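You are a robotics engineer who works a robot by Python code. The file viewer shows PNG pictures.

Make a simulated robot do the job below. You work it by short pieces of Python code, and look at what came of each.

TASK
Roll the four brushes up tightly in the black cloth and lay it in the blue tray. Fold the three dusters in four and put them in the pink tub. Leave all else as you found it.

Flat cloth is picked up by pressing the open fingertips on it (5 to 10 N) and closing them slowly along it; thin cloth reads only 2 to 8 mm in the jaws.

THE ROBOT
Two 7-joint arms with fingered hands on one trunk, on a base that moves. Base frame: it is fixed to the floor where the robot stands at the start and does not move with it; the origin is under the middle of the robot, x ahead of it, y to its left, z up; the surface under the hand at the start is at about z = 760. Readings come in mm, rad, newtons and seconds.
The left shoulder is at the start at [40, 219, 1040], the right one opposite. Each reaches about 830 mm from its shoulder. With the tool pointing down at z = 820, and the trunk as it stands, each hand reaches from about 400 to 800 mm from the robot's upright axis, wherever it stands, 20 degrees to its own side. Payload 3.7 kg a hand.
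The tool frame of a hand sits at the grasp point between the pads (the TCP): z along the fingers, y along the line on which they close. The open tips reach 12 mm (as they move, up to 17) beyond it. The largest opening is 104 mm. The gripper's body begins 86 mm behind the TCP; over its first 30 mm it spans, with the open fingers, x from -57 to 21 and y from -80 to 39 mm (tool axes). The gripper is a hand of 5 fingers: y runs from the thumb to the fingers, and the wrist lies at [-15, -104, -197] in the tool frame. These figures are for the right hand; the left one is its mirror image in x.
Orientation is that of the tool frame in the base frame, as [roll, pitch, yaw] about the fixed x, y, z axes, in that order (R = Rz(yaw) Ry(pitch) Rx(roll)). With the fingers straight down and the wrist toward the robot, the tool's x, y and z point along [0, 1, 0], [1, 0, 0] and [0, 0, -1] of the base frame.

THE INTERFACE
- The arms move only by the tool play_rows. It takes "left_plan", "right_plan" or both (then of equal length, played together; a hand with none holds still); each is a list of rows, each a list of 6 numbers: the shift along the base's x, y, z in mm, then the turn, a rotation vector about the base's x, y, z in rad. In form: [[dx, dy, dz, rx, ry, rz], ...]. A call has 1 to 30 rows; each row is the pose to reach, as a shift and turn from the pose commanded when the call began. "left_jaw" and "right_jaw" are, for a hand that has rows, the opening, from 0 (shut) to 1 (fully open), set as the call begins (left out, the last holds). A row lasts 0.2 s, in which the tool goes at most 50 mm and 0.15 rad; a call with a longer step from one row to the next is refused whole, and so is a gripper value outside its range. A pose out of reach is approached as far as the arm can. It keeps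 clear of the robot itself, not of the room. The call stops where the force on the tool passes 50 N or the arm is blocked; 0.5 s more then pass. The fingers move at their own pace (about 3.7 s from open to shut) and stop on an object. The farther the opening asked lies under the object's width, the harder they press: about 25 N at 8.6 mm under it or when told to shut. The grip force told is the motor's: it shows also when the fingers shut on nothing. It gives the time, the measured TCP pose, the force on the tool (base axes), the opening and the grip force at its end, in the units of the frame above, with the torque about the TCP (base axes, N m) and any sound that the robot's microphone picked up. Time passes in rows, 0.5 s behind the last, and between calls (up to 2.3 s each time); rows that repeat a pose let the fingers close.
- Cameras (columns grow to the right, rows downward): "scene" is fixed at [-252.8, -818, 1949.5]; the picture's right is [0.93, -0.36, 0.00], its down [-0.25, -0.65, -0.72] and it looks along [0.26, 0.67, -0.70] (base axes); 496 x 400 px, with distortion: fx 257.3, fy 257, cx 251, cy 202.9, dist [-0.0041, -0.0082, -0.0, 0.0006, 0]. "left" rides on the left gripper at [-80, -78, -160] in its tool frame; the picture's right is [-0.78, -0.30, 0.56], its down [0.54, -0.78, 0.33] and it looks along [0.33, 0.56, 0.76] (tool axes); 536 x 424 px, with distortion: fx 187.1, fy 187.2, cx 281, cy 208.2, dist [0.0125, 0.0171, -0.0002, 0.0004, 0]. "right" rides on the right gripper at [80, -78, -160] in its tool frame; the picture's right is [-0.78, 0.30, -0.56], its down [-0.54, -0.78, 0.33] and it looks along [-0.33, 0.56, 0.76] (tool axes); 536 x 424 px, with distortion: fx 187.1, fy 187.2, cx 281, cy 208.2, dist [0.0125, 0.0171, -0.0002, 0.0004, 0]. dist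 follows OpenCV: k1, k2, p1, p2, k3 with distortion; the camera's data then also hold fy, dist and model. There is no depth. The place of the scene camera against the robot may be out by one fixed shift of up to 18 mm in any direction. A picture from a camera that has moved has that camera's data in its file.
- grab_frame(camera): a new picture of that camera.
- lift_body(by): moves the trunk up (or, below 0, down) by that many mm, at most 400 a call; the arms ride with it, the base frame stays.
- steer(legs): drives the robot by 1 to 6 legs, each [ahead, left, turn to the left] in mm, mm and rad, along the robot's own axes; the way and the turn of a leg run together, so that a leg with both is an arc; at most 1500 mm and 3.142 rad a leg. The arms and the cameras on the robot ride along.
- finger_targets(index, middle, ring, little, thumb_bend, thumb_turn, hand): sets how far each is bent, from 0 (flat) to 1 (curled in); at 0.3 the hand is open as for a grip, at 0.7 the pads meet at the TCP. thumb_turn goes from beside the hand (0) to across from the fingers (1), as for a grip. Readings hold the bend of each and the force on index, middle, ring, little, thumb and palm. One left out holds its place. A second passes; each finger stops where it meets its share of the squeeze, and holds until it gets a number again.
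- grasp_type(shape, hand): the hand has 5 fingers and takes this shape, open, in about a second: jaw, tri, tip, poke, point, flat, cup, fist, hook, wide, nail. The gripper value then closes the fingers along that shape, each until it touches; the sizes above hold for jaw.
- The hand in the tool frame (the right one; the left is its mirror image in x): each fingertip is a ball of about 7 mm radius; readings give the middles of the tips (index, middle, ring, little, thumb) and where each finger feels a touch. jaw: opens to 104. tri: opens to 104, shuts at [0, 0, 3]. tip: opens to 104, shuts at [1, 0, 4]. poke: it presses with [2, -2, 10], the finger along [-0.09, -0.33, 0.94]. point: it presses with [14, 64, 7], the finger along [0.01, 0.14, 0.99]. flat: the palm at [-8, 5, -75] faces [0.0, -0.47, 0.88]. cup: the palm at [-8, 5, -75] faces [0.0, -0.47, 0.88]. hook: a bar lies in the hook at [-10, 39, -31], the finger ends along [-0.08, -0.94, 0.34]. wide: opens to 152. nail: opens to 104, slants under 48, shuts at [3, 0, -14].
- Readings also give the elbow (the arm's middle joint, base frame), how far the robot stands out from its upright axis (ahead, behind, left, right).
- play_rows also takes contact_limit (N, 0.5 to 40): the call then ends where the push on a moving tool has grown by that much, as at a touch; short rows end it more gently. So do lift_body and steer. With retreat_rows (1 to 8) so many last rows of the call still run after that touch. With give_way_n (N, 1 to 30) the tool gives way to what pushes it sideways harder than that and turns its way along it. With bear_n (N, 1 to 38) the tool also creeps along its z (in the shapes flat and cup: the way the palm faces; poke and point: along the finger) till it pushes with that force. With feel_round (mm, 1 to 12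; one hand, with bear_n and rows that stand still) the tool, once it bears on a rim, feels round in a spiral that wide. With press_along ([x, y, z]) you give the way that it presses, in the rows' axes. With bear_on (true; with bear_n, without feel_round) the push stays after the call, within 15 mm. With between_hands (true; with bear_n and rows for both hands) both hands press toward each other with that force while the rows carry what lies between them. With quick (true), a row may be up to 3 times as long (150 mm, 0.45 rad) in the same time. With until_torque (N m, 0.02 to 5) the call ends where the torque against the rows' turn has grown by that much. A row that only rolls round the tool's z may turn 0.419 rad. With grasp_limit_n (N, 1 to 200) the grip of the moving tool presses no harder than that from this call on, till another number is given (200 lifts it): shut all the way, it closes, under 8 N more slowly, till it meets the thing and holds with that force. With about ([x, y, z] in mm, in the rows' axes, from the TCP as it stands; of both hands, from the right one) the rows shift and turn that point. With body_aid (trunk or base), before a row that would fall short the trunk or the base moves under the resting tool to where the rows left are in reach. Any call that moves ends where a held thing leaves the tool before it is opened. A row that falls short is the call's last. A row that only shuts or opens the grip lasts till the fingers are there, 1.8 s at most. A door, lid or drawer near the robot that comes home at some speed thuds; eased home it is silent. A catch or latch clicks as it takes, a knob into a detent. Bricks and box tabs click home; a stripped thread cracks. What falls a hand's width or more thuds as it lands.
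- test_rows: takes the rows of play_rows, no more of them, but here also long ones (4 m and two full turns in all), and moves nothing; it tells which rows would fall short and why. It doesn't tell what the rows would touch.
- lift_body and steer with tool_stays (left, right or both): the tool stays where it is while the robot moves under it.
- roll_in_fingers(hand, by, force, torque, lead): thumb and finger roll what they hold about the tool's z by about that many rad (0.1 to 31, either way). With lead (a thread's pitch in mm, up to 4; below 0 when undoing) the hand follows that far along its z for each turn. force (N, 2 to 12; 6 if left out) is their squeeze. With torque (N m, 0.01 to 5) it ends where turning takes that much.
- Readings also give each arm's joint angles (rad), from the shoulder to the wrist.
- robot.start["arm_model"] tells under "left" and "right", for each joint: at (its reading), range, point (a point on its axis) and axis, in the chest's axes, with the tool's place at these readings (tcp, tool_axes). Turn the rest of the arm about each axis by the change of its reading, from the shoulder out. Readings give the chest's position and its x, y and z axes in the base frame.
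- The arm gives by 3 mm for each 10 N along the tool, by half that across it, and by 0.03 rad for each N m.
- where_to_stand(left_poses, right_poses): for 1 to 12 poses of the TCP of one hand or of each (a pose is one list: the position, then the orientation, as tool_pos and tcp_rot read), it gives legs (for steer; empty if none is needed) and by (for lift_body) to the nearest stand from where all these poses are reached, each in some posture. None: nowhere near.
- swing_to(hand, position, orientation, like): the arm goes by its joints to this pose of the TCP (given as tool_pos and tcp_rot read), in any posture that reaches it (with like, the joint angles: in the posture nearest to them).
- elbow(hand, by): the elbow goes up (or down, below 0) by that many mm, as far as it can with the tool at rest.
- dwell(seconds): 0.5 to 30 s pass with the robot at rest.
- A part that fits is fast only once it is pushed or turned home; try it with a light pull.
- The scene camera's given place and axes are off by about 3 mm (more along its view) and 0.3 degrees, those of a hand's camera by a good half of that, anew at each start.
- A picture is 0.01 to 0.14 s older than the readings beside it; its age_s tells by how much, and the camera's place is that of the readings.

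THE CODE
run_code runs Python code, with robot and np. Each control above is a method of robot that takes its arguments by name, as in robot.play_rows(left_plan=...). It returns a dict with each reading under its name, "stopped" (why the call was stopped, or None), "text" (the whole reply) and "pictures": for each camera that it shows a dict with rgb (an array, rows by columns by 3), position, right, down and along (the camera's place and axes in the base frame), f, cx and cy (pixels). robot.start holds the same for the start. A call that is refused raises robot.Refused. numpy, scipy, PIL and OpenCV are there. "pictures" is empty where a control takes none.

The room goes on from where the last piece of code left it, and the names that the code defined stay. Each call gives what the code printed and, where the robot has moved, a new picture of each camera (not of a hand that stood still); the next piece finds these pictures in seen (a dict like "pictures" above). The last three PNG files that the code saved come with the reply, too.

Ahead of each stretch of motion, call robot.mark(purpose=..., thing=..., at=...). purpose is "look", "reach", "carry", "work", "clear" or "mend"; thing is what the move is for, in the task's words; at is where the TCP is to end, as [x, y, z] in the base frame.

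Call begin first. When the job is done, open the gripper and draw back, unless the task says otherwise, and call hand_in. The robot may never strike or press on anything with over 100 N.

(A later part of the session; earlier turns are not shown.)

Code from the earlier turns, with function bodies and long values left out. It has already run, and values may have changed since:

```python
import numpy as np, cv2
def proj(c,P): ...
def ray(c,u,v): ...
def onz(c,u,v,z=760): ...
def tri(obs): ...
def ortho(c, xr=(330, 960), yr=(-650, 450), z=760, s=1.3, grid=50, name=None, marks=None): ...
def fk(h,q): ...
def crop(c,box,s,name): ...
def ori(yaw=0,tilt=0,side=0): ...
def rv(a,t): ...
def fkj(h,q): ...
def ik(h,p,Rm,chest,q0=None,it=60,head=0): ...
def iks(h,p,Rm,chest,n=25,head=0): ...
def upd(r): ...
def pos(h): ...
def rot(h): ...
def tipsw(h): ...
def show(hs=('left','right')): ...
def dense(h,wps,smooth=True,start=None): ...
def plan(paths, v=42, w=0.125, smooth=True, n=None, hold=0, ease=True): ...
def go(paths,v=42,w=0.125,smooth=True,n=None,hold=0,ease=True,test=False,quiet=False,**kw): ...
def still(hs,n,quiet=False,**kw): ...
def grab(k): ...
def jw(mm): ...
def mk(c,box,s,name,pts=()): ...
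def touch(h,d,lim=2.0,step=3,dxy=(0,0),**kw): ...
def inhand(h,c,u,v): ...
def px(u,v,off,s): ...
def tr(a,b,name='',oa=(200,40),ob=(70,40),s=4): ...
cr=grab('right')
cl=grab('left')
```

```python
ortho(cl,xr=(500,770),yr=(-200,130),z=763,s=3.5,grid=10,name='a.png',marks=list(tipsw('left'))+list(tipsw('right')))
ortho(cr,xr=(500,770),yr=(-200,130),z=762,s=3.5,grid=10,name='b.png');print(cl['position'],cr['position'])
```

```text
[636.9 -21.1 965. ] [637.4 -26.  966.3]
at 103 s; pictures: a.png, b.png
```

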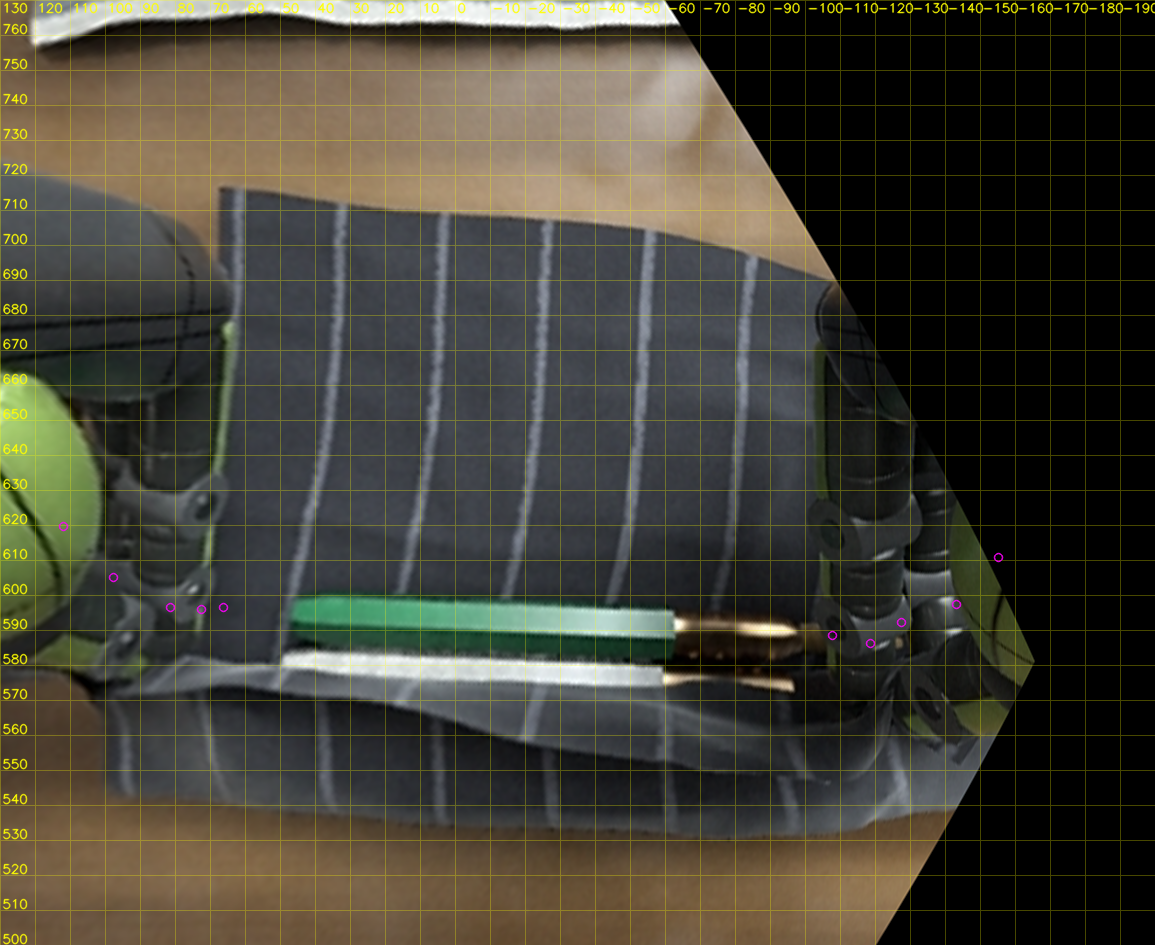

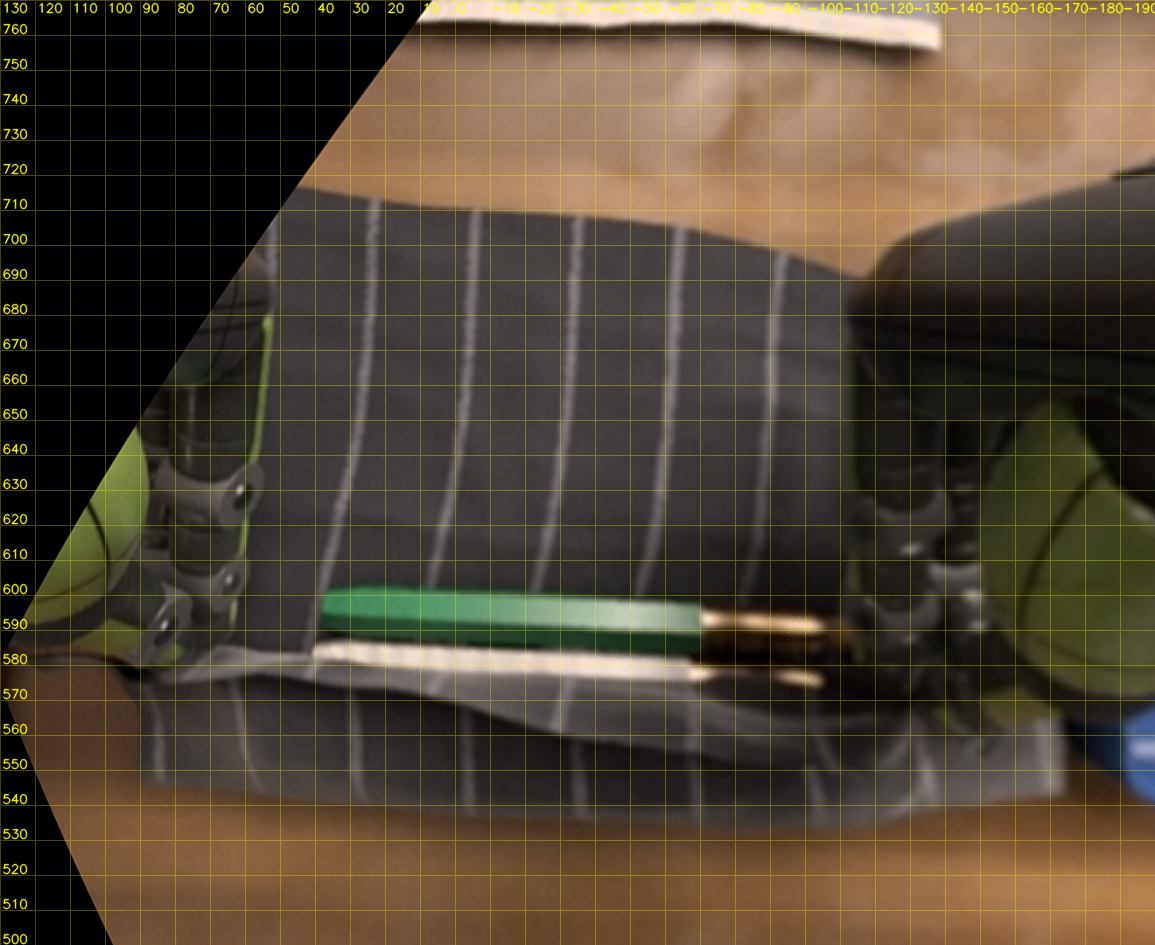

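```python
r=go({'left':[([614,75,786],ori(-10,50))],'right':[([612,-112,787],ori(7,50))]},v=6,w=.07,contact_limit=3)
r=upd(robot.play_rows(left_plan=[[2,0,1,0,0,0],[4,0,2,0,0,0],[6,0,3,0,0,0],[8,0,4,0,0,0]],right_plan=[[2,0,1,0,0,0],[4,0,2,0,0,0],[6,0,3,0,0,0],[8,0,4,0,0,0]],left_jaw=jw(18),right_jaw=jw(18)));show()
cr=grab('right');cl=grab('left')
mk(cl,(200,40,530,330),4,'c.png');mk(cr,(70,40,400,330),4,'d.png')
```

```text
t 105.0 stopped: None | base [121.0, -0.7, -0.001] chest z 1149.8
  left [613.4  75.6 786.1] side/tilt/yaw [ 0.4 49.8 -9.8] F [0.1, -0.3, 0.3] w 0.0 gf 24.5 ff [0.0, 0.0, 0.0, 0.0, 0.0, 0.0]
     q [1.108, 0.115, -1.122, 0.853, 1.073, -1.735, 0.475] tips [[611.0, 69.0, 780.0], [610.0, 84.0, 785.0], [618.0, 101.0, 786.0], [611.0, 75.0, 786.0]]
  right [ 612.6 -112.5  787.1] side/tilt/yaw [ 0.3 49.9  7. ] F [0.2, 0.5, 0.5] w 0.0 gf 12.0 ff [0.1, 0.1, 0.1, 0.1, 0.0, 0.1]
     q [1.18, 0.257, -1.323, 0.942, 1.299, -1.649, 0.539] tips [[609.0, -104.0, 784.0], [613.0, -124.0, 783.0], [615.0, -140.0, 787.0], [606.0, -115.0, 792.0]]
  > left joints allow a turn about the tool's z of: [0.698, -0.873]
  > right joints allow a turn about the tool's z of: [1.047, -0.873]
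t 106.5 stopped: None | base [121.0, -0.7, -0.001] chest z 1149.8
  left [622.1  75.1 789.6] side/tilt/yaw [ -0.4  49.9 -10.5] F [0.2, -0.1, 0.3] w 17.9 gf 0.1 ff [0.1, 0.1, 0.0, 0.0, 0.1, 0.1]
     q [1.131, 0.087, -1.117, 0.784, 1.077, -1.726, 0.433] tips [[629.0, 69.0, 775.0], [631.0, 85.0, 775.0], [638.0, 100.0, 776.0], [609.0, 77.0, 801.0]]
  right [ 620.2 -112.5  790.9] side/tilt/yaw [ 0.4 49.9  7. ] F [-0.2, 0.3, 0.0] w 21.1 gf 0.1 ff [0.0, 0.1, 0.0, 0.0, 0.0, 0.1]
     q [1.194, 0.234, -1.319, 0.887, 1.299, -1.653, 0.508] tips [[627.0, -106.0, 777.0], [629.0, -122.0, 776.0], [635.0, -138.0, 777.0], [608.0, -114.0, 803.0]]
  > left joints allow a turn about the tool's z of: [0.698, -0.698]
  > right joints allow a turn about the tool's z of: [0.873, -0.873]
at 106 s; pictures: scene, right, left, c.png, d.png
```

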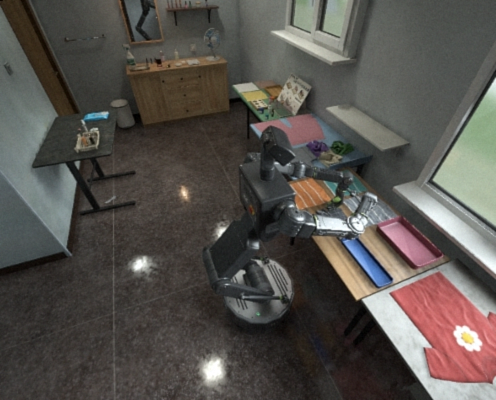

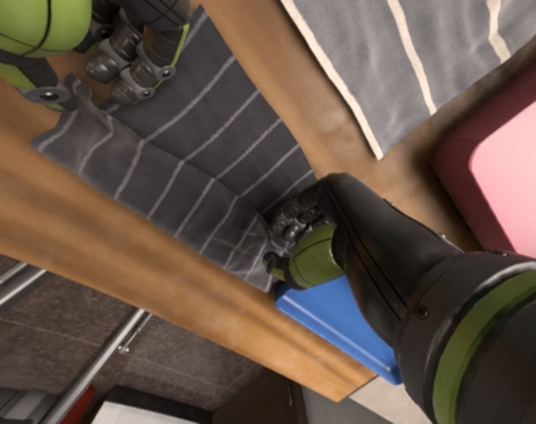

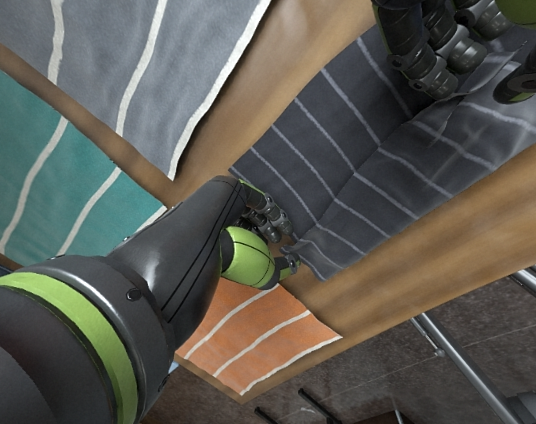

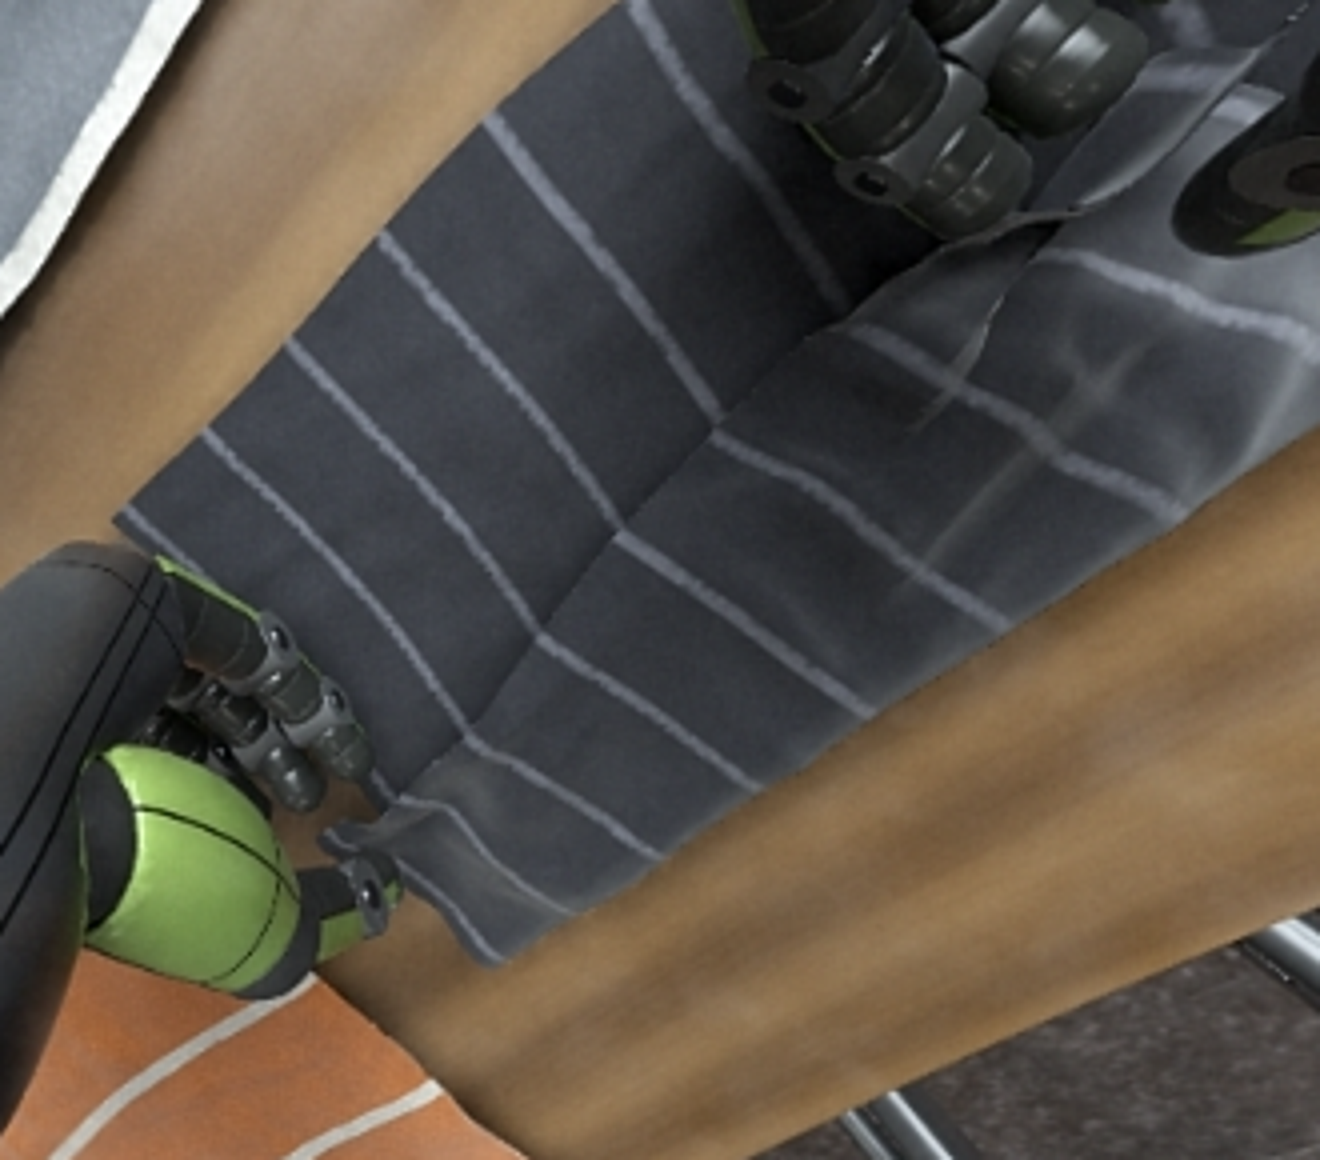

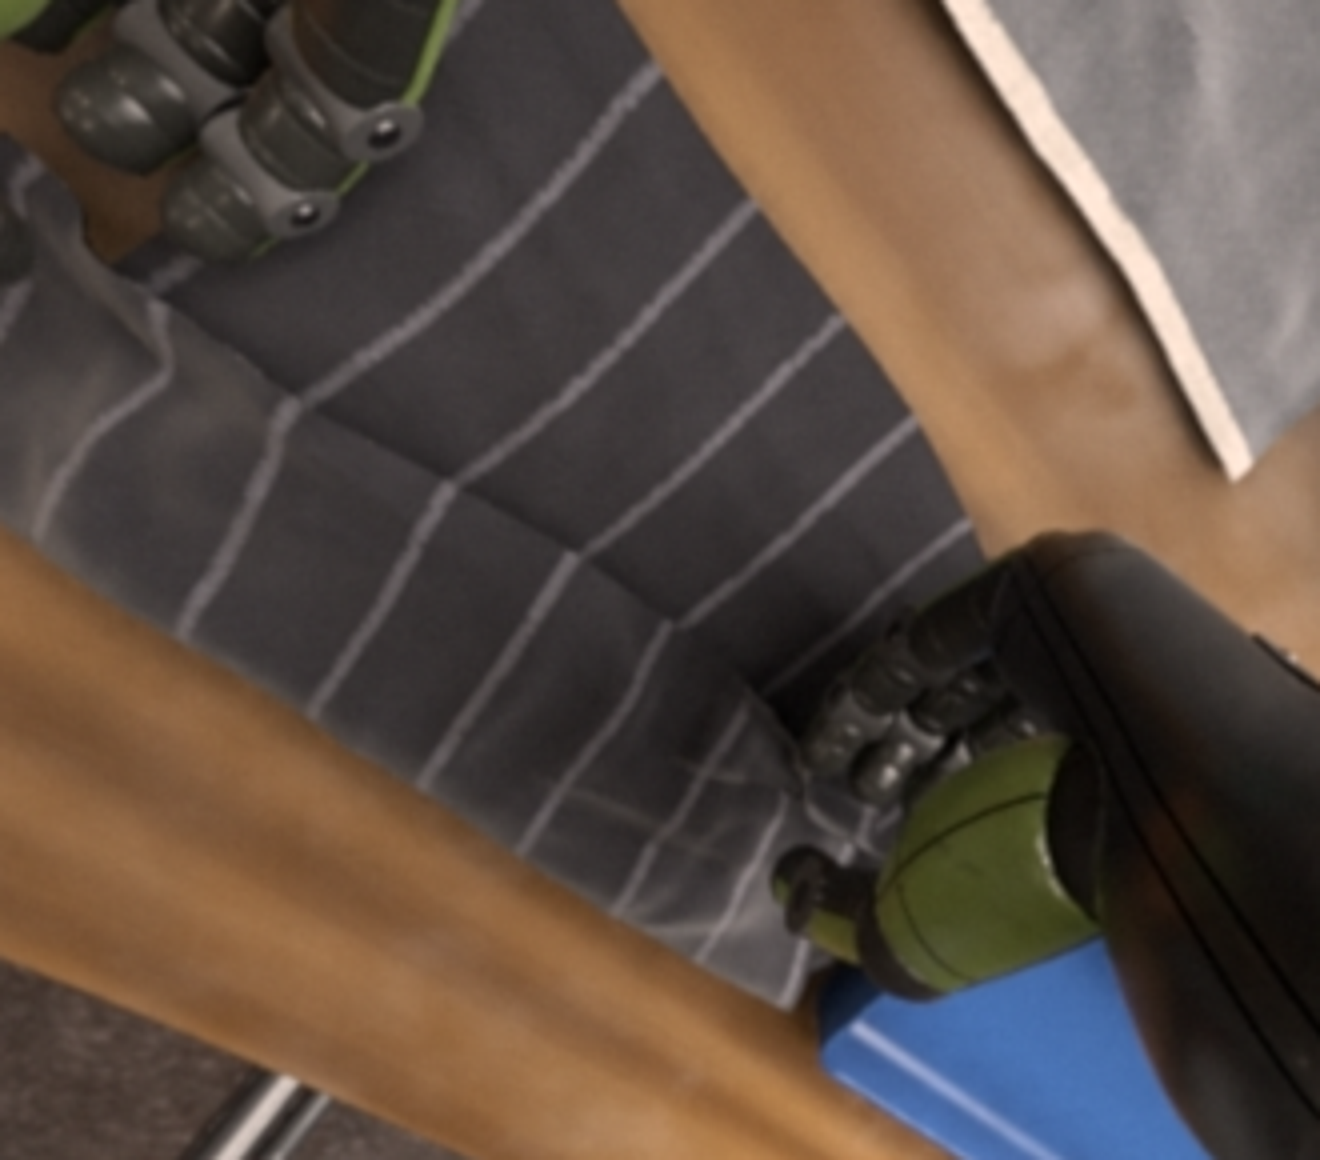

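```python
a=ortho(cl,xr=(500,770),yr=(-200,130),z=765,s=3.5,grid=10,name='a.png')
robot.mark(purpose='reach',thing='brushes in the black cloth',at=[580,25,773])
pl,pr=pos('left'),pos('right')
r=go({'left':[(pl+[8,0,10],None),([615,62,822],ori(-8,30,-4)),([582,34,815],ori(-2,0,-10))],
      'right':[(pr+[8,0,10],None),([612,-102,822],ori(4,30,4)),([578,-92,815],ori(-2,0,10))]},v=12,w=.1)
r=still(('left','right'),1,left_jaw=jw(84),right_jaw=jw(84))
cr=grab('right');cl=grab('left')
ortho(cl,xr=(500,770),yr=(-200,130),z=765,s=3.5,grid=10,name='b.png',marks=tipsw('left'))
ortho(cr,xr=(500,770),yr=(-200,130),z=765,s=3.5,grid=10,name='c.png',marks=tipsw('right'));
```

```text
t 109.4 stopped: None | base [121.0, -0.7, -0.001] chest z 1149.7
  left [581.6  34.4 815.3] side/tilt/yaw [-10.2   0.5  -2. ] F [-0.3, 0.1, 0.3] w 17.9 gf 0.1 ff [0.0, 0.0, 0.0, 0.0, 0.1, 0.0]
     q [0.78, 0.501, -1.138, 1.977, 0.394, -1.421, 1.248] tips [[598.0, 28.0, 812.0], [598.0, 45.0, 809.0], [600.0, 61.0, 810.0], [564.0, 34.0, 813.0]]
  right [577.7 -92.  815.3] side/tilt/yaw [10.   0.2 -1.8] F [-0.1, 0.3, 0.2] w 21.1 gf 0.1 ff [0.0, 0.1, 0.1, 0.1, 0.1, 0.0]
     q [0.935, 0.716, -1.332, 2.065, 0.468, -1.316, 1.431] tips [[593.0, -86.0, 813.0], [593.0, -102.0, 810.0], [594.0, -119.0, 811.0], [561.0, -92.0, 813.0]]
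  > left joints allow a turn about the tool's z of: [3.84, -1.92]
  > right joints allow a turn about the tool's z of: [1.745, -1.047]
t 110.3 stopped: None | base [121.0, -0.7, -0.001] chest z 1149.7
  left [581.2  34.5 815.3] side/tilt/yaw [-10.2   0.6  -2. ] F [0.0, 0.2, 0.1] w 84.9 gf 0.0 ff [0.0, 0.0, 0.0, 0.0, 0.0, 0.0]
     q [0.78, 0.501, -1.138, 1.977, 0.394, -1.422, 1.248] tips [[630.0, 26.0, 812.0], [630.0, 43.0, 809.0], [631.0, 61.0, 810.0], [530.0, 36.0, 813.0]]
  right [577.5 -91.9 815.4] side/tilt/yaw [10.   0.2 -1.8] F [-0.1, 0.3, 0.3] w 84.0 gf 0.0 ff [0.1, 0.1, 0.0, 0.0, 0.0, 0.0]
     q [0.935, 0.716, -1.33, 2.065, 0.469, -1.316, 1.431] tips [[627.0, -87.0, 812.0], [627.0, -104.0, 810.0], [625.0, -122.0, 809.0], [528.0, -90.0, 813.0]]
  > left joints allow a turn about the tool's z of: [3.84, -1.92]
  > right joints allow a turn about the tool's z of: [1.745, -1.047]
at 110 s; pictures: scene, right, left, a.png, b.png, c.png
```

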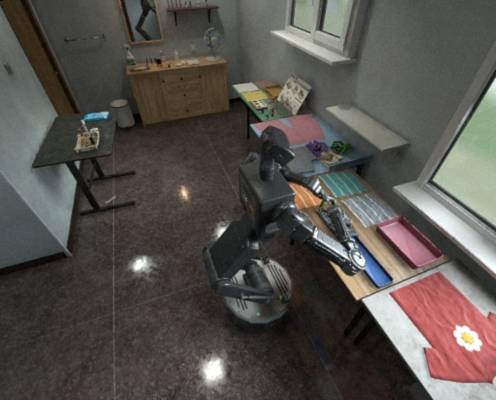

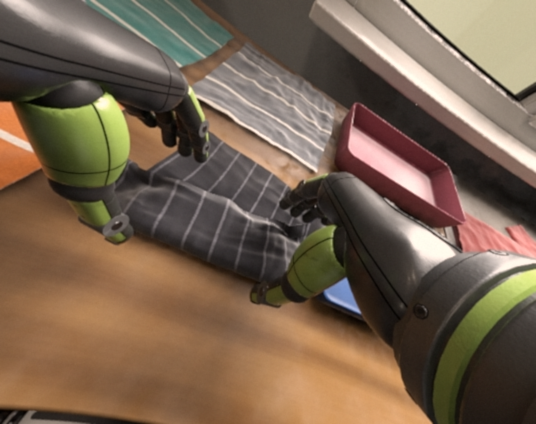

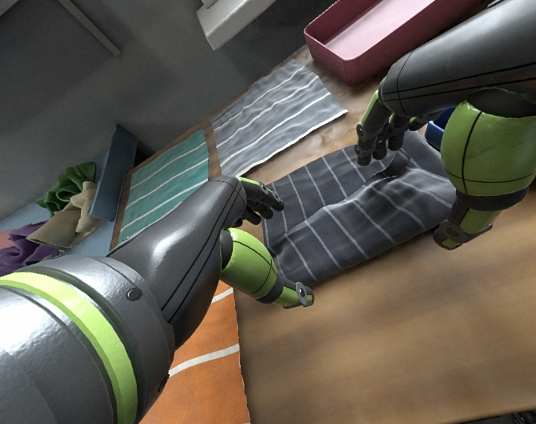

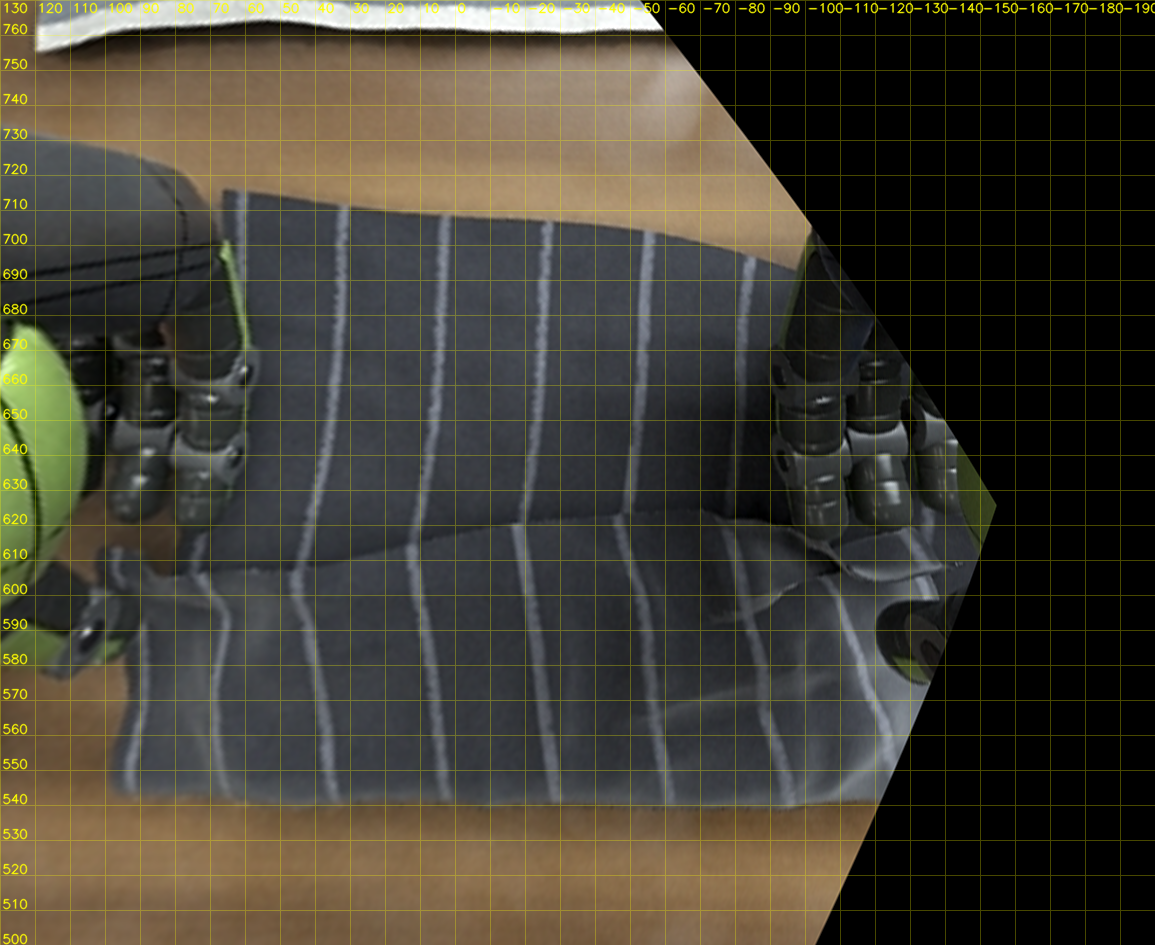

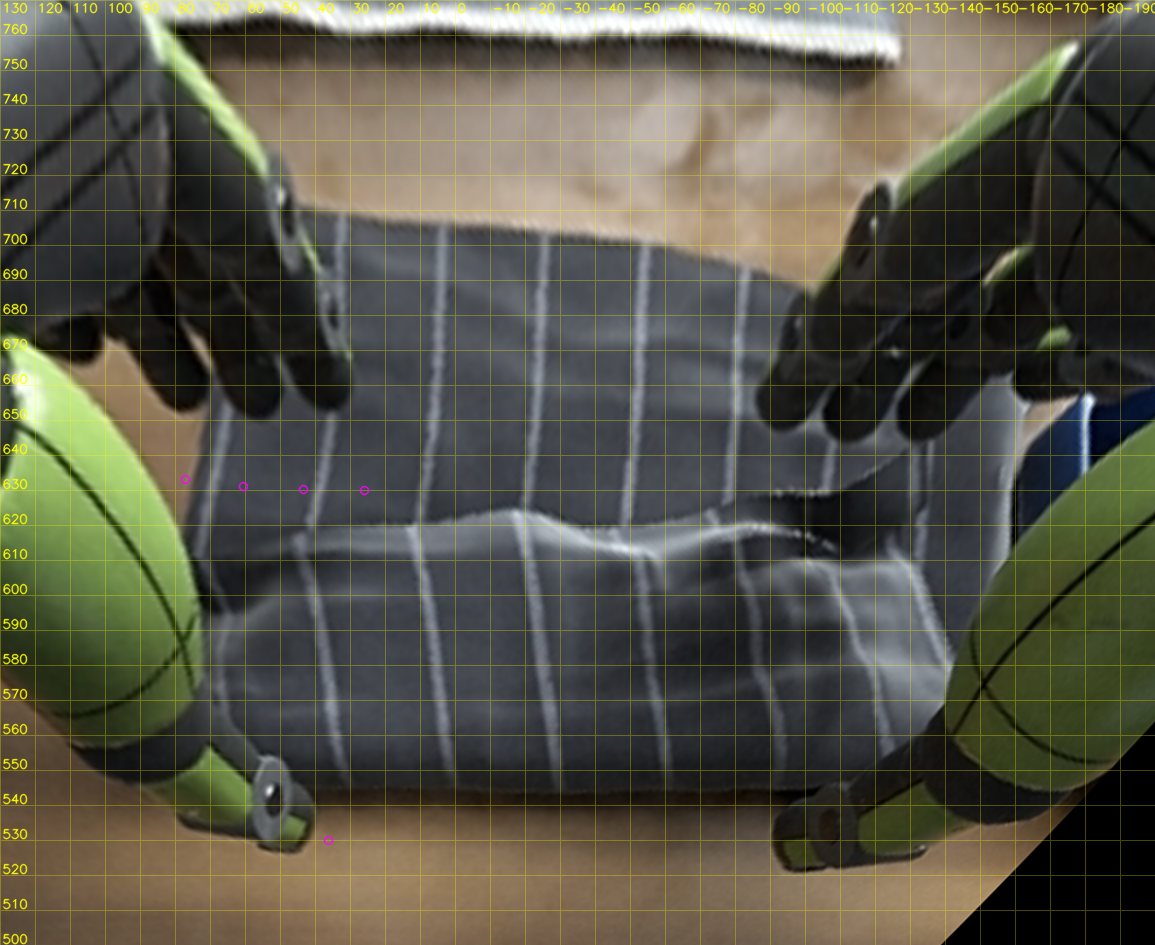

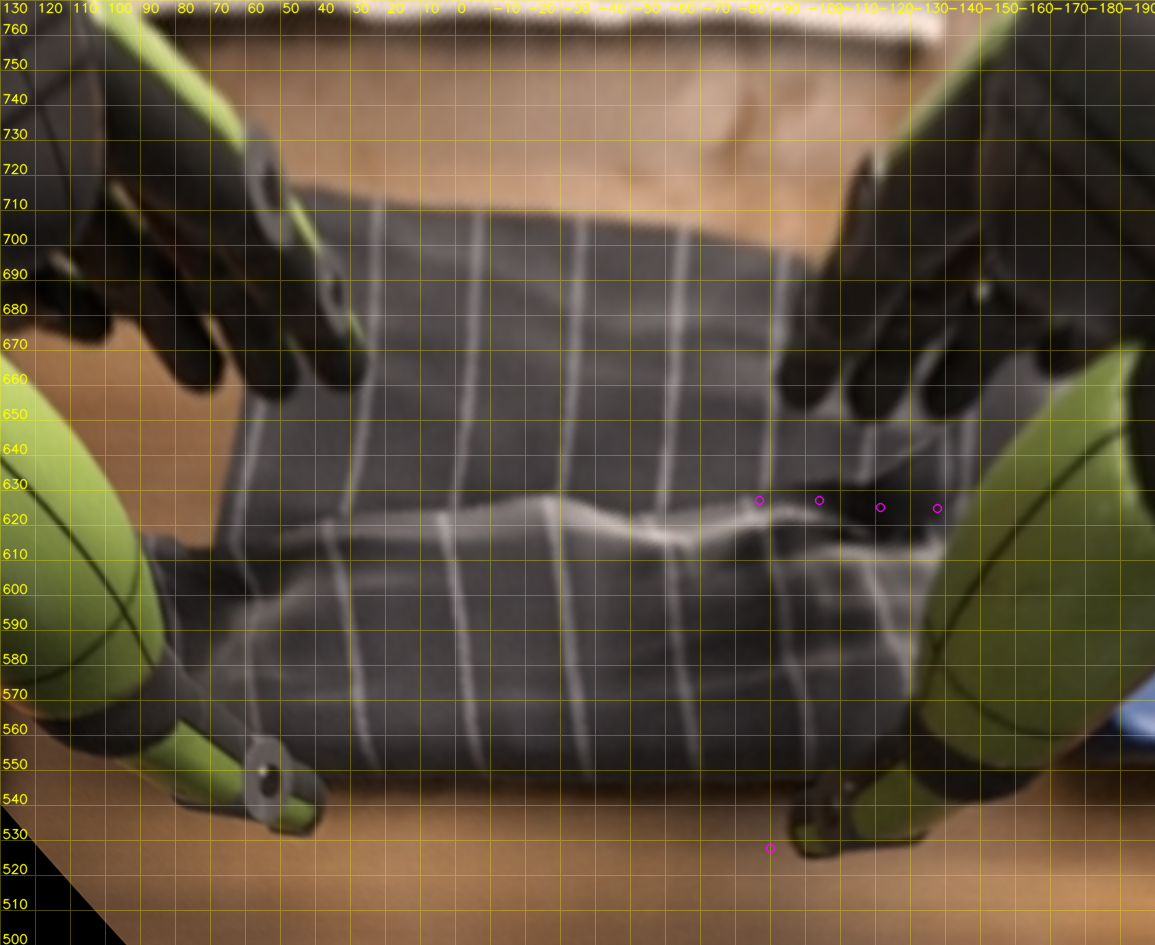

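```python
r=go({'left':[([578,27,795],ori(-1,-2,-5)),([577.5,26,777],ori(-1,-2,-4))],'right':[([580,-83,795],ori(-1,-2,5)),([580,-82,776],ori(-1,-2,4))]},n=8,left_jaw=jw(72),right_jaw=jw(72),quiet=True)
rows=[[0,0,-z,0,0,0] for z in (1.5,3,4.5)]
r=upd(robot.play_rows(left_plan=rows,right_plan=rows,contact_limit=2.5));show()
cr=grab('right');cl=grab('left')
mk(cl,(200,100,530,330),4,'c.png')
ortho(cl,xr=(500,730),yr=(-200,130),z=765,s=3.5,grid=10,name='b.png',marks=tipsw('left'));
```

```text
t 113.3 stopped: None | base [121.0, -0.7, -0.001] chest z 1150.9
  left [577.4  26.3 772.8] side/tilt/yaw [-3.7 -2.4 -0.8] F [0.0, -0.3, 0.2] w 72.8 gf 0.1 ff [0.0, 0.0, 0.0, 0.0, 0.1, 0.0]
     q [0.735, 0.421, -1.243, 1.895, 0.195, -1.45, 1.283] tips [[621.0, 19.0, 771.0], [619.0, 36.0, 770.0], [622.0, 54.0, 773.0], [533.0, 27.0, 768.0]]
  right [579.8 -81.8 771.2] side/tilt/yaw [ 3.8 -2.2 -1. ] F [-0.1, 0.2, 0.1] w 71.8 gf 0.1 ff [0.1, 0.0, 0.1, 0.0, 0.1, 0.0]
     q [0.897, 0.616, -1.428, 1.963, 0.302, -1.346, 1.445] tips [[624.0, -77.0, 770.0], [622.0, -93.0, 769.0], [623.0, -110.0, 770.0], [537.0, -81.0, 766.0]]
  > left joints allow a turn about the tool's z of: [4.014, -0.873]
  > right joints allow a turn about the tool's z of: [0.873, -1.047]
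at 113 s; pictures: scene, right, left, c.png, b.png
```

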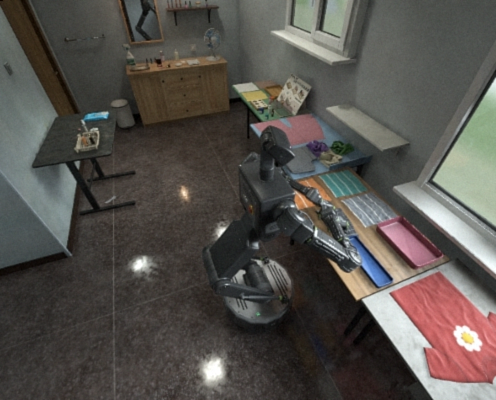

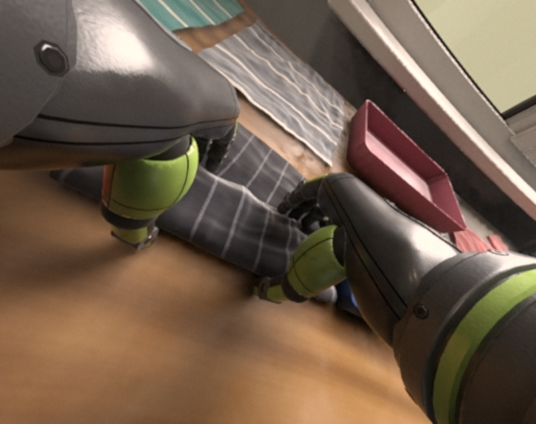

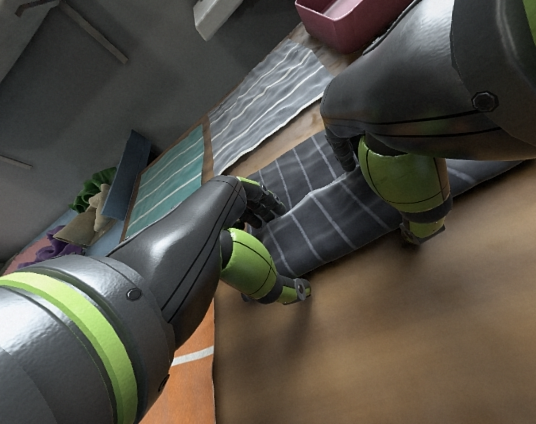

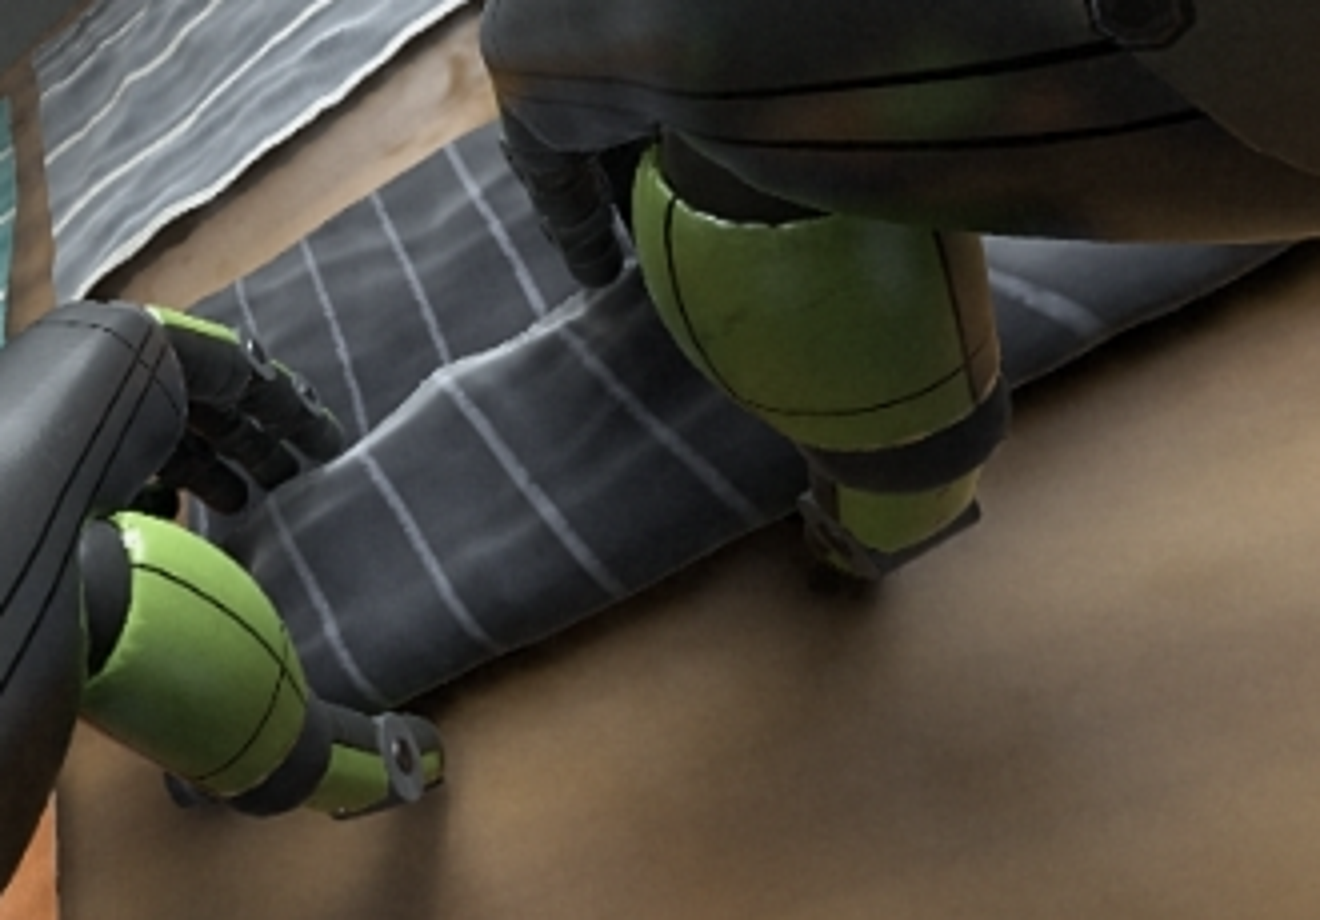

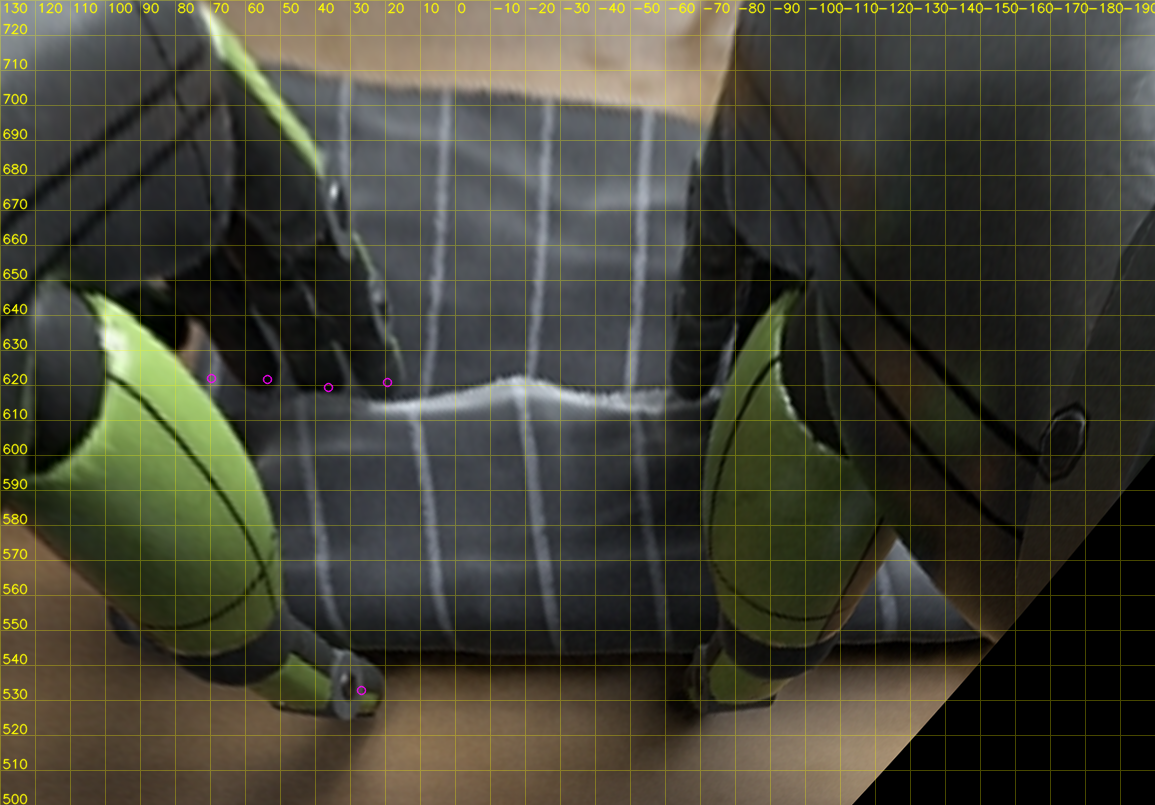

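```python
robot.mark(purpose='work',thing='black cloth: gather the brushes and roll',at=[563,26,772])
rows=[[-x,0,-.8,0,0,0] for x in (.5,2,4.5,7,9.5,12,13.5,14,14,14)]
r=upd(robot.play_rows(left_plan=rows,right_plan=rows,left_jaw=jw(22),right_jaw=jw(22),grasp_limit_n=10));show()
cr=grab('right');cl=grab('left')
mk(cl,(200,100,530,330),4,'c.png')
ortho(cl,xr=(500,730),yr=(-200,130),z=765,s=3.5,grid=10,name='b.png',marks=tipsw('left'));
```

```text
t 116.8 stopped: None | base [121.0, -0.7, -0.001] chest z 1150.9
  left [564.3  25.5 773.5] side/tilt/yaw [-3.8 -2.5 -0.8] F [1.7, 0.1, 4.0] w 19.9 gf 0.7 ff [2.4, 2.5, 0.4, 0.1, 2.1, 0.1]
     q [0.714, 0.428, -1.25, 1.939, 0.173, -1.477, 1.299] tips [[579.0, 19.0, 770.0], [580.0, 36.0, 769.0], [573.0, 54.0, 771.0], [541.0, 26.0, 769.0]]
  right [565.8 -81.9 770.8] side/tilt/yaw [ 3.8 -2.2 -1. ] F [-0.3, -0.3, 0.6] w 12.9 gf 0.5 ff [0.0, 0.0, 0.0, 0.1, 0.0, 0.1]
     q [0.876, 0.628, -1.433, 2.007, 0.278, -1.372, 1.463] tips [[578.0, -76.0, 767.0], [578.0, -93.0, 767.0], [574.0, -110.0, 769.0], [546.0, -81.0, 766.0]]
  > left joints allow a turn about the tool's z of: [4.014, -0.873]
  > right joints allow a turn about the tool's z of: [0.873, -1.047]
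at 117 s; pictures: scene, right, left, c.png, b.png
```

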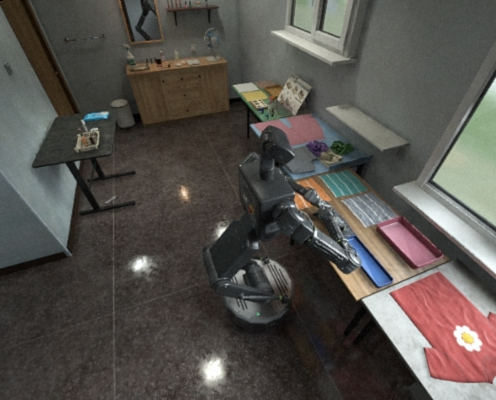

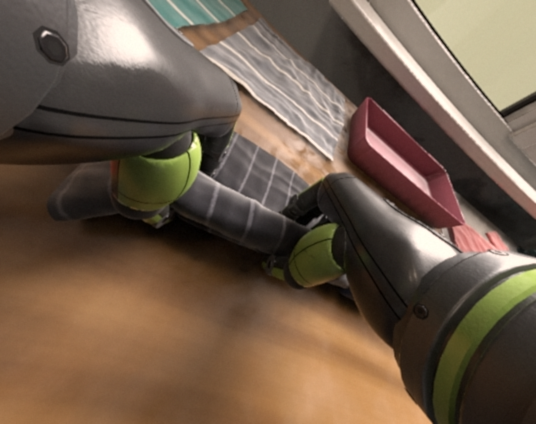

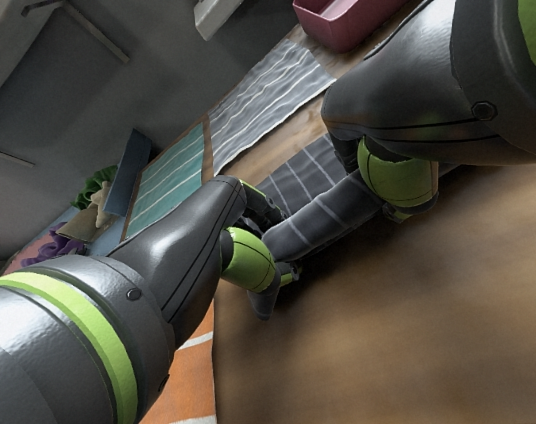

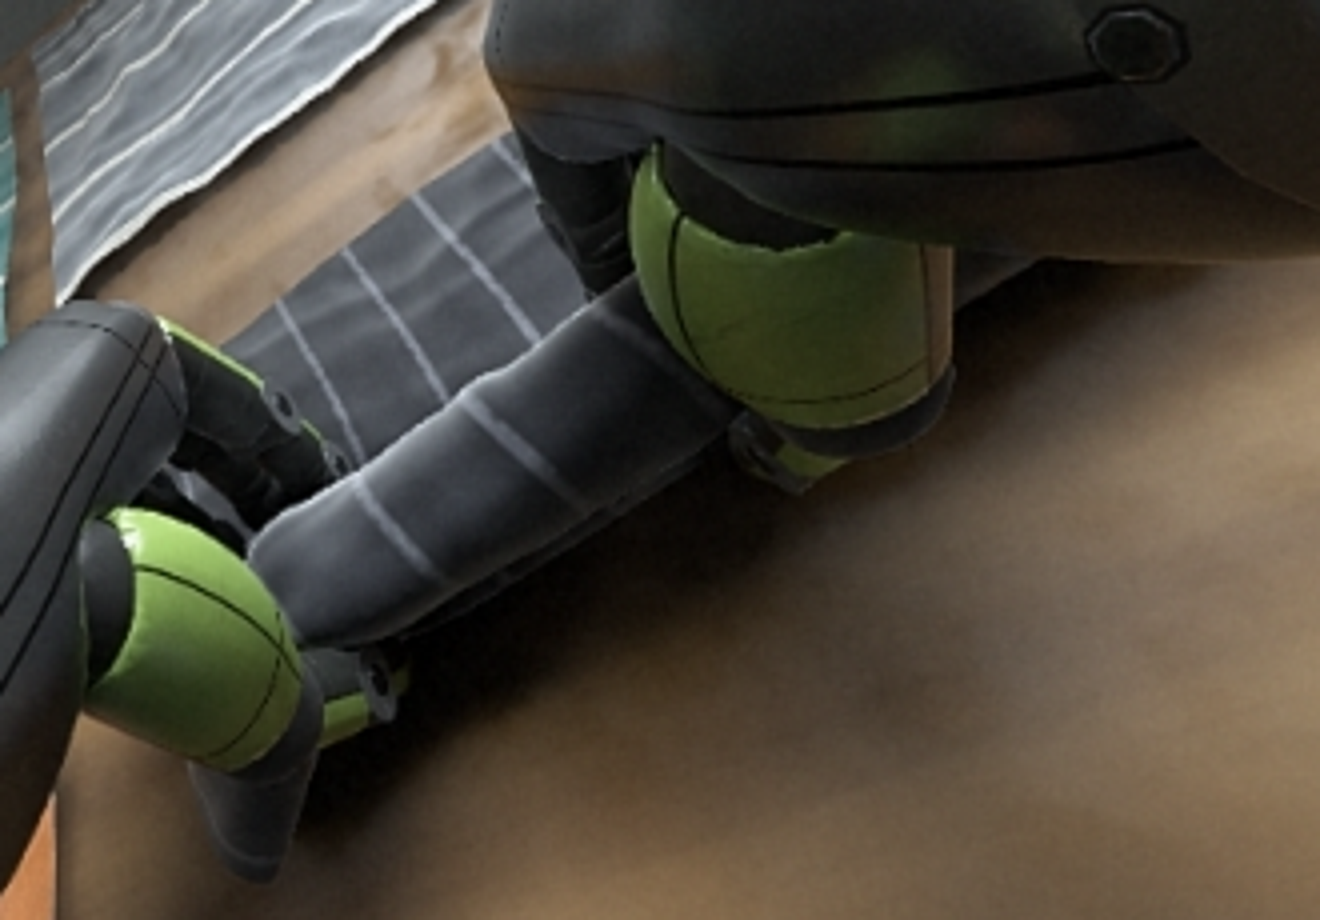

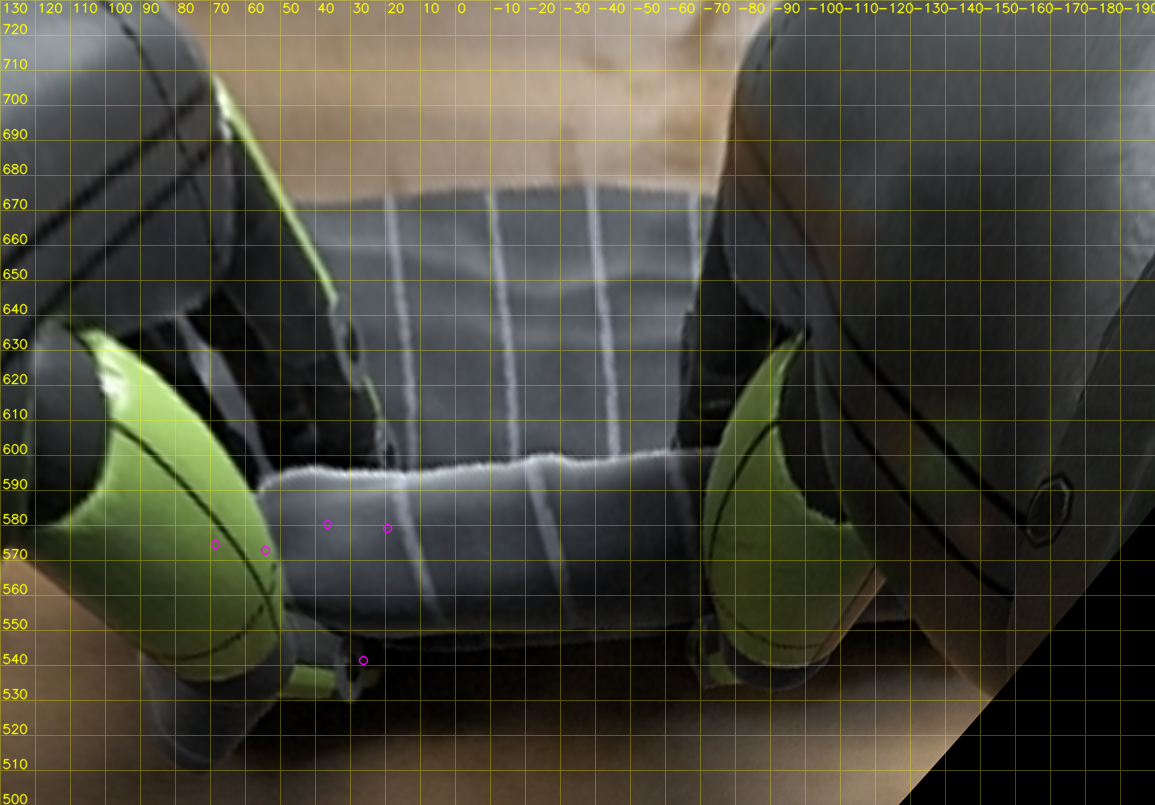

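```python
def shifted(c,d):
    c=dict(c);c['position']=np.array(c['position'])+d;return c
DR=np.array([-2.5,8.5,1.5]) # right-arm frame -> left-arm frame
crs=shifted(cr,DR)
print(cl['position'],crs['position'])
print(tri([(cl,264,319),(crs,52,216)]))
mk(cr,(30,110,380,330),4,'d.png')
sc=grab('scene');mk(sc,(290,180,390,280),10,'a.png')
ortho(crs,xr=(480,730),yr=(-200,130),z=765,s=3.5,grid=10,name='b.png',marks=tipsw('left'));
```

```text
[478.8 -42.  934.9] [480.7  -3.4 934.5]
(array([510.56,  75.12, 765.76]), [0.07725073072488532, 0.0772507307249623])
at 118 s; pictures: d.png, a.png, b.png
```

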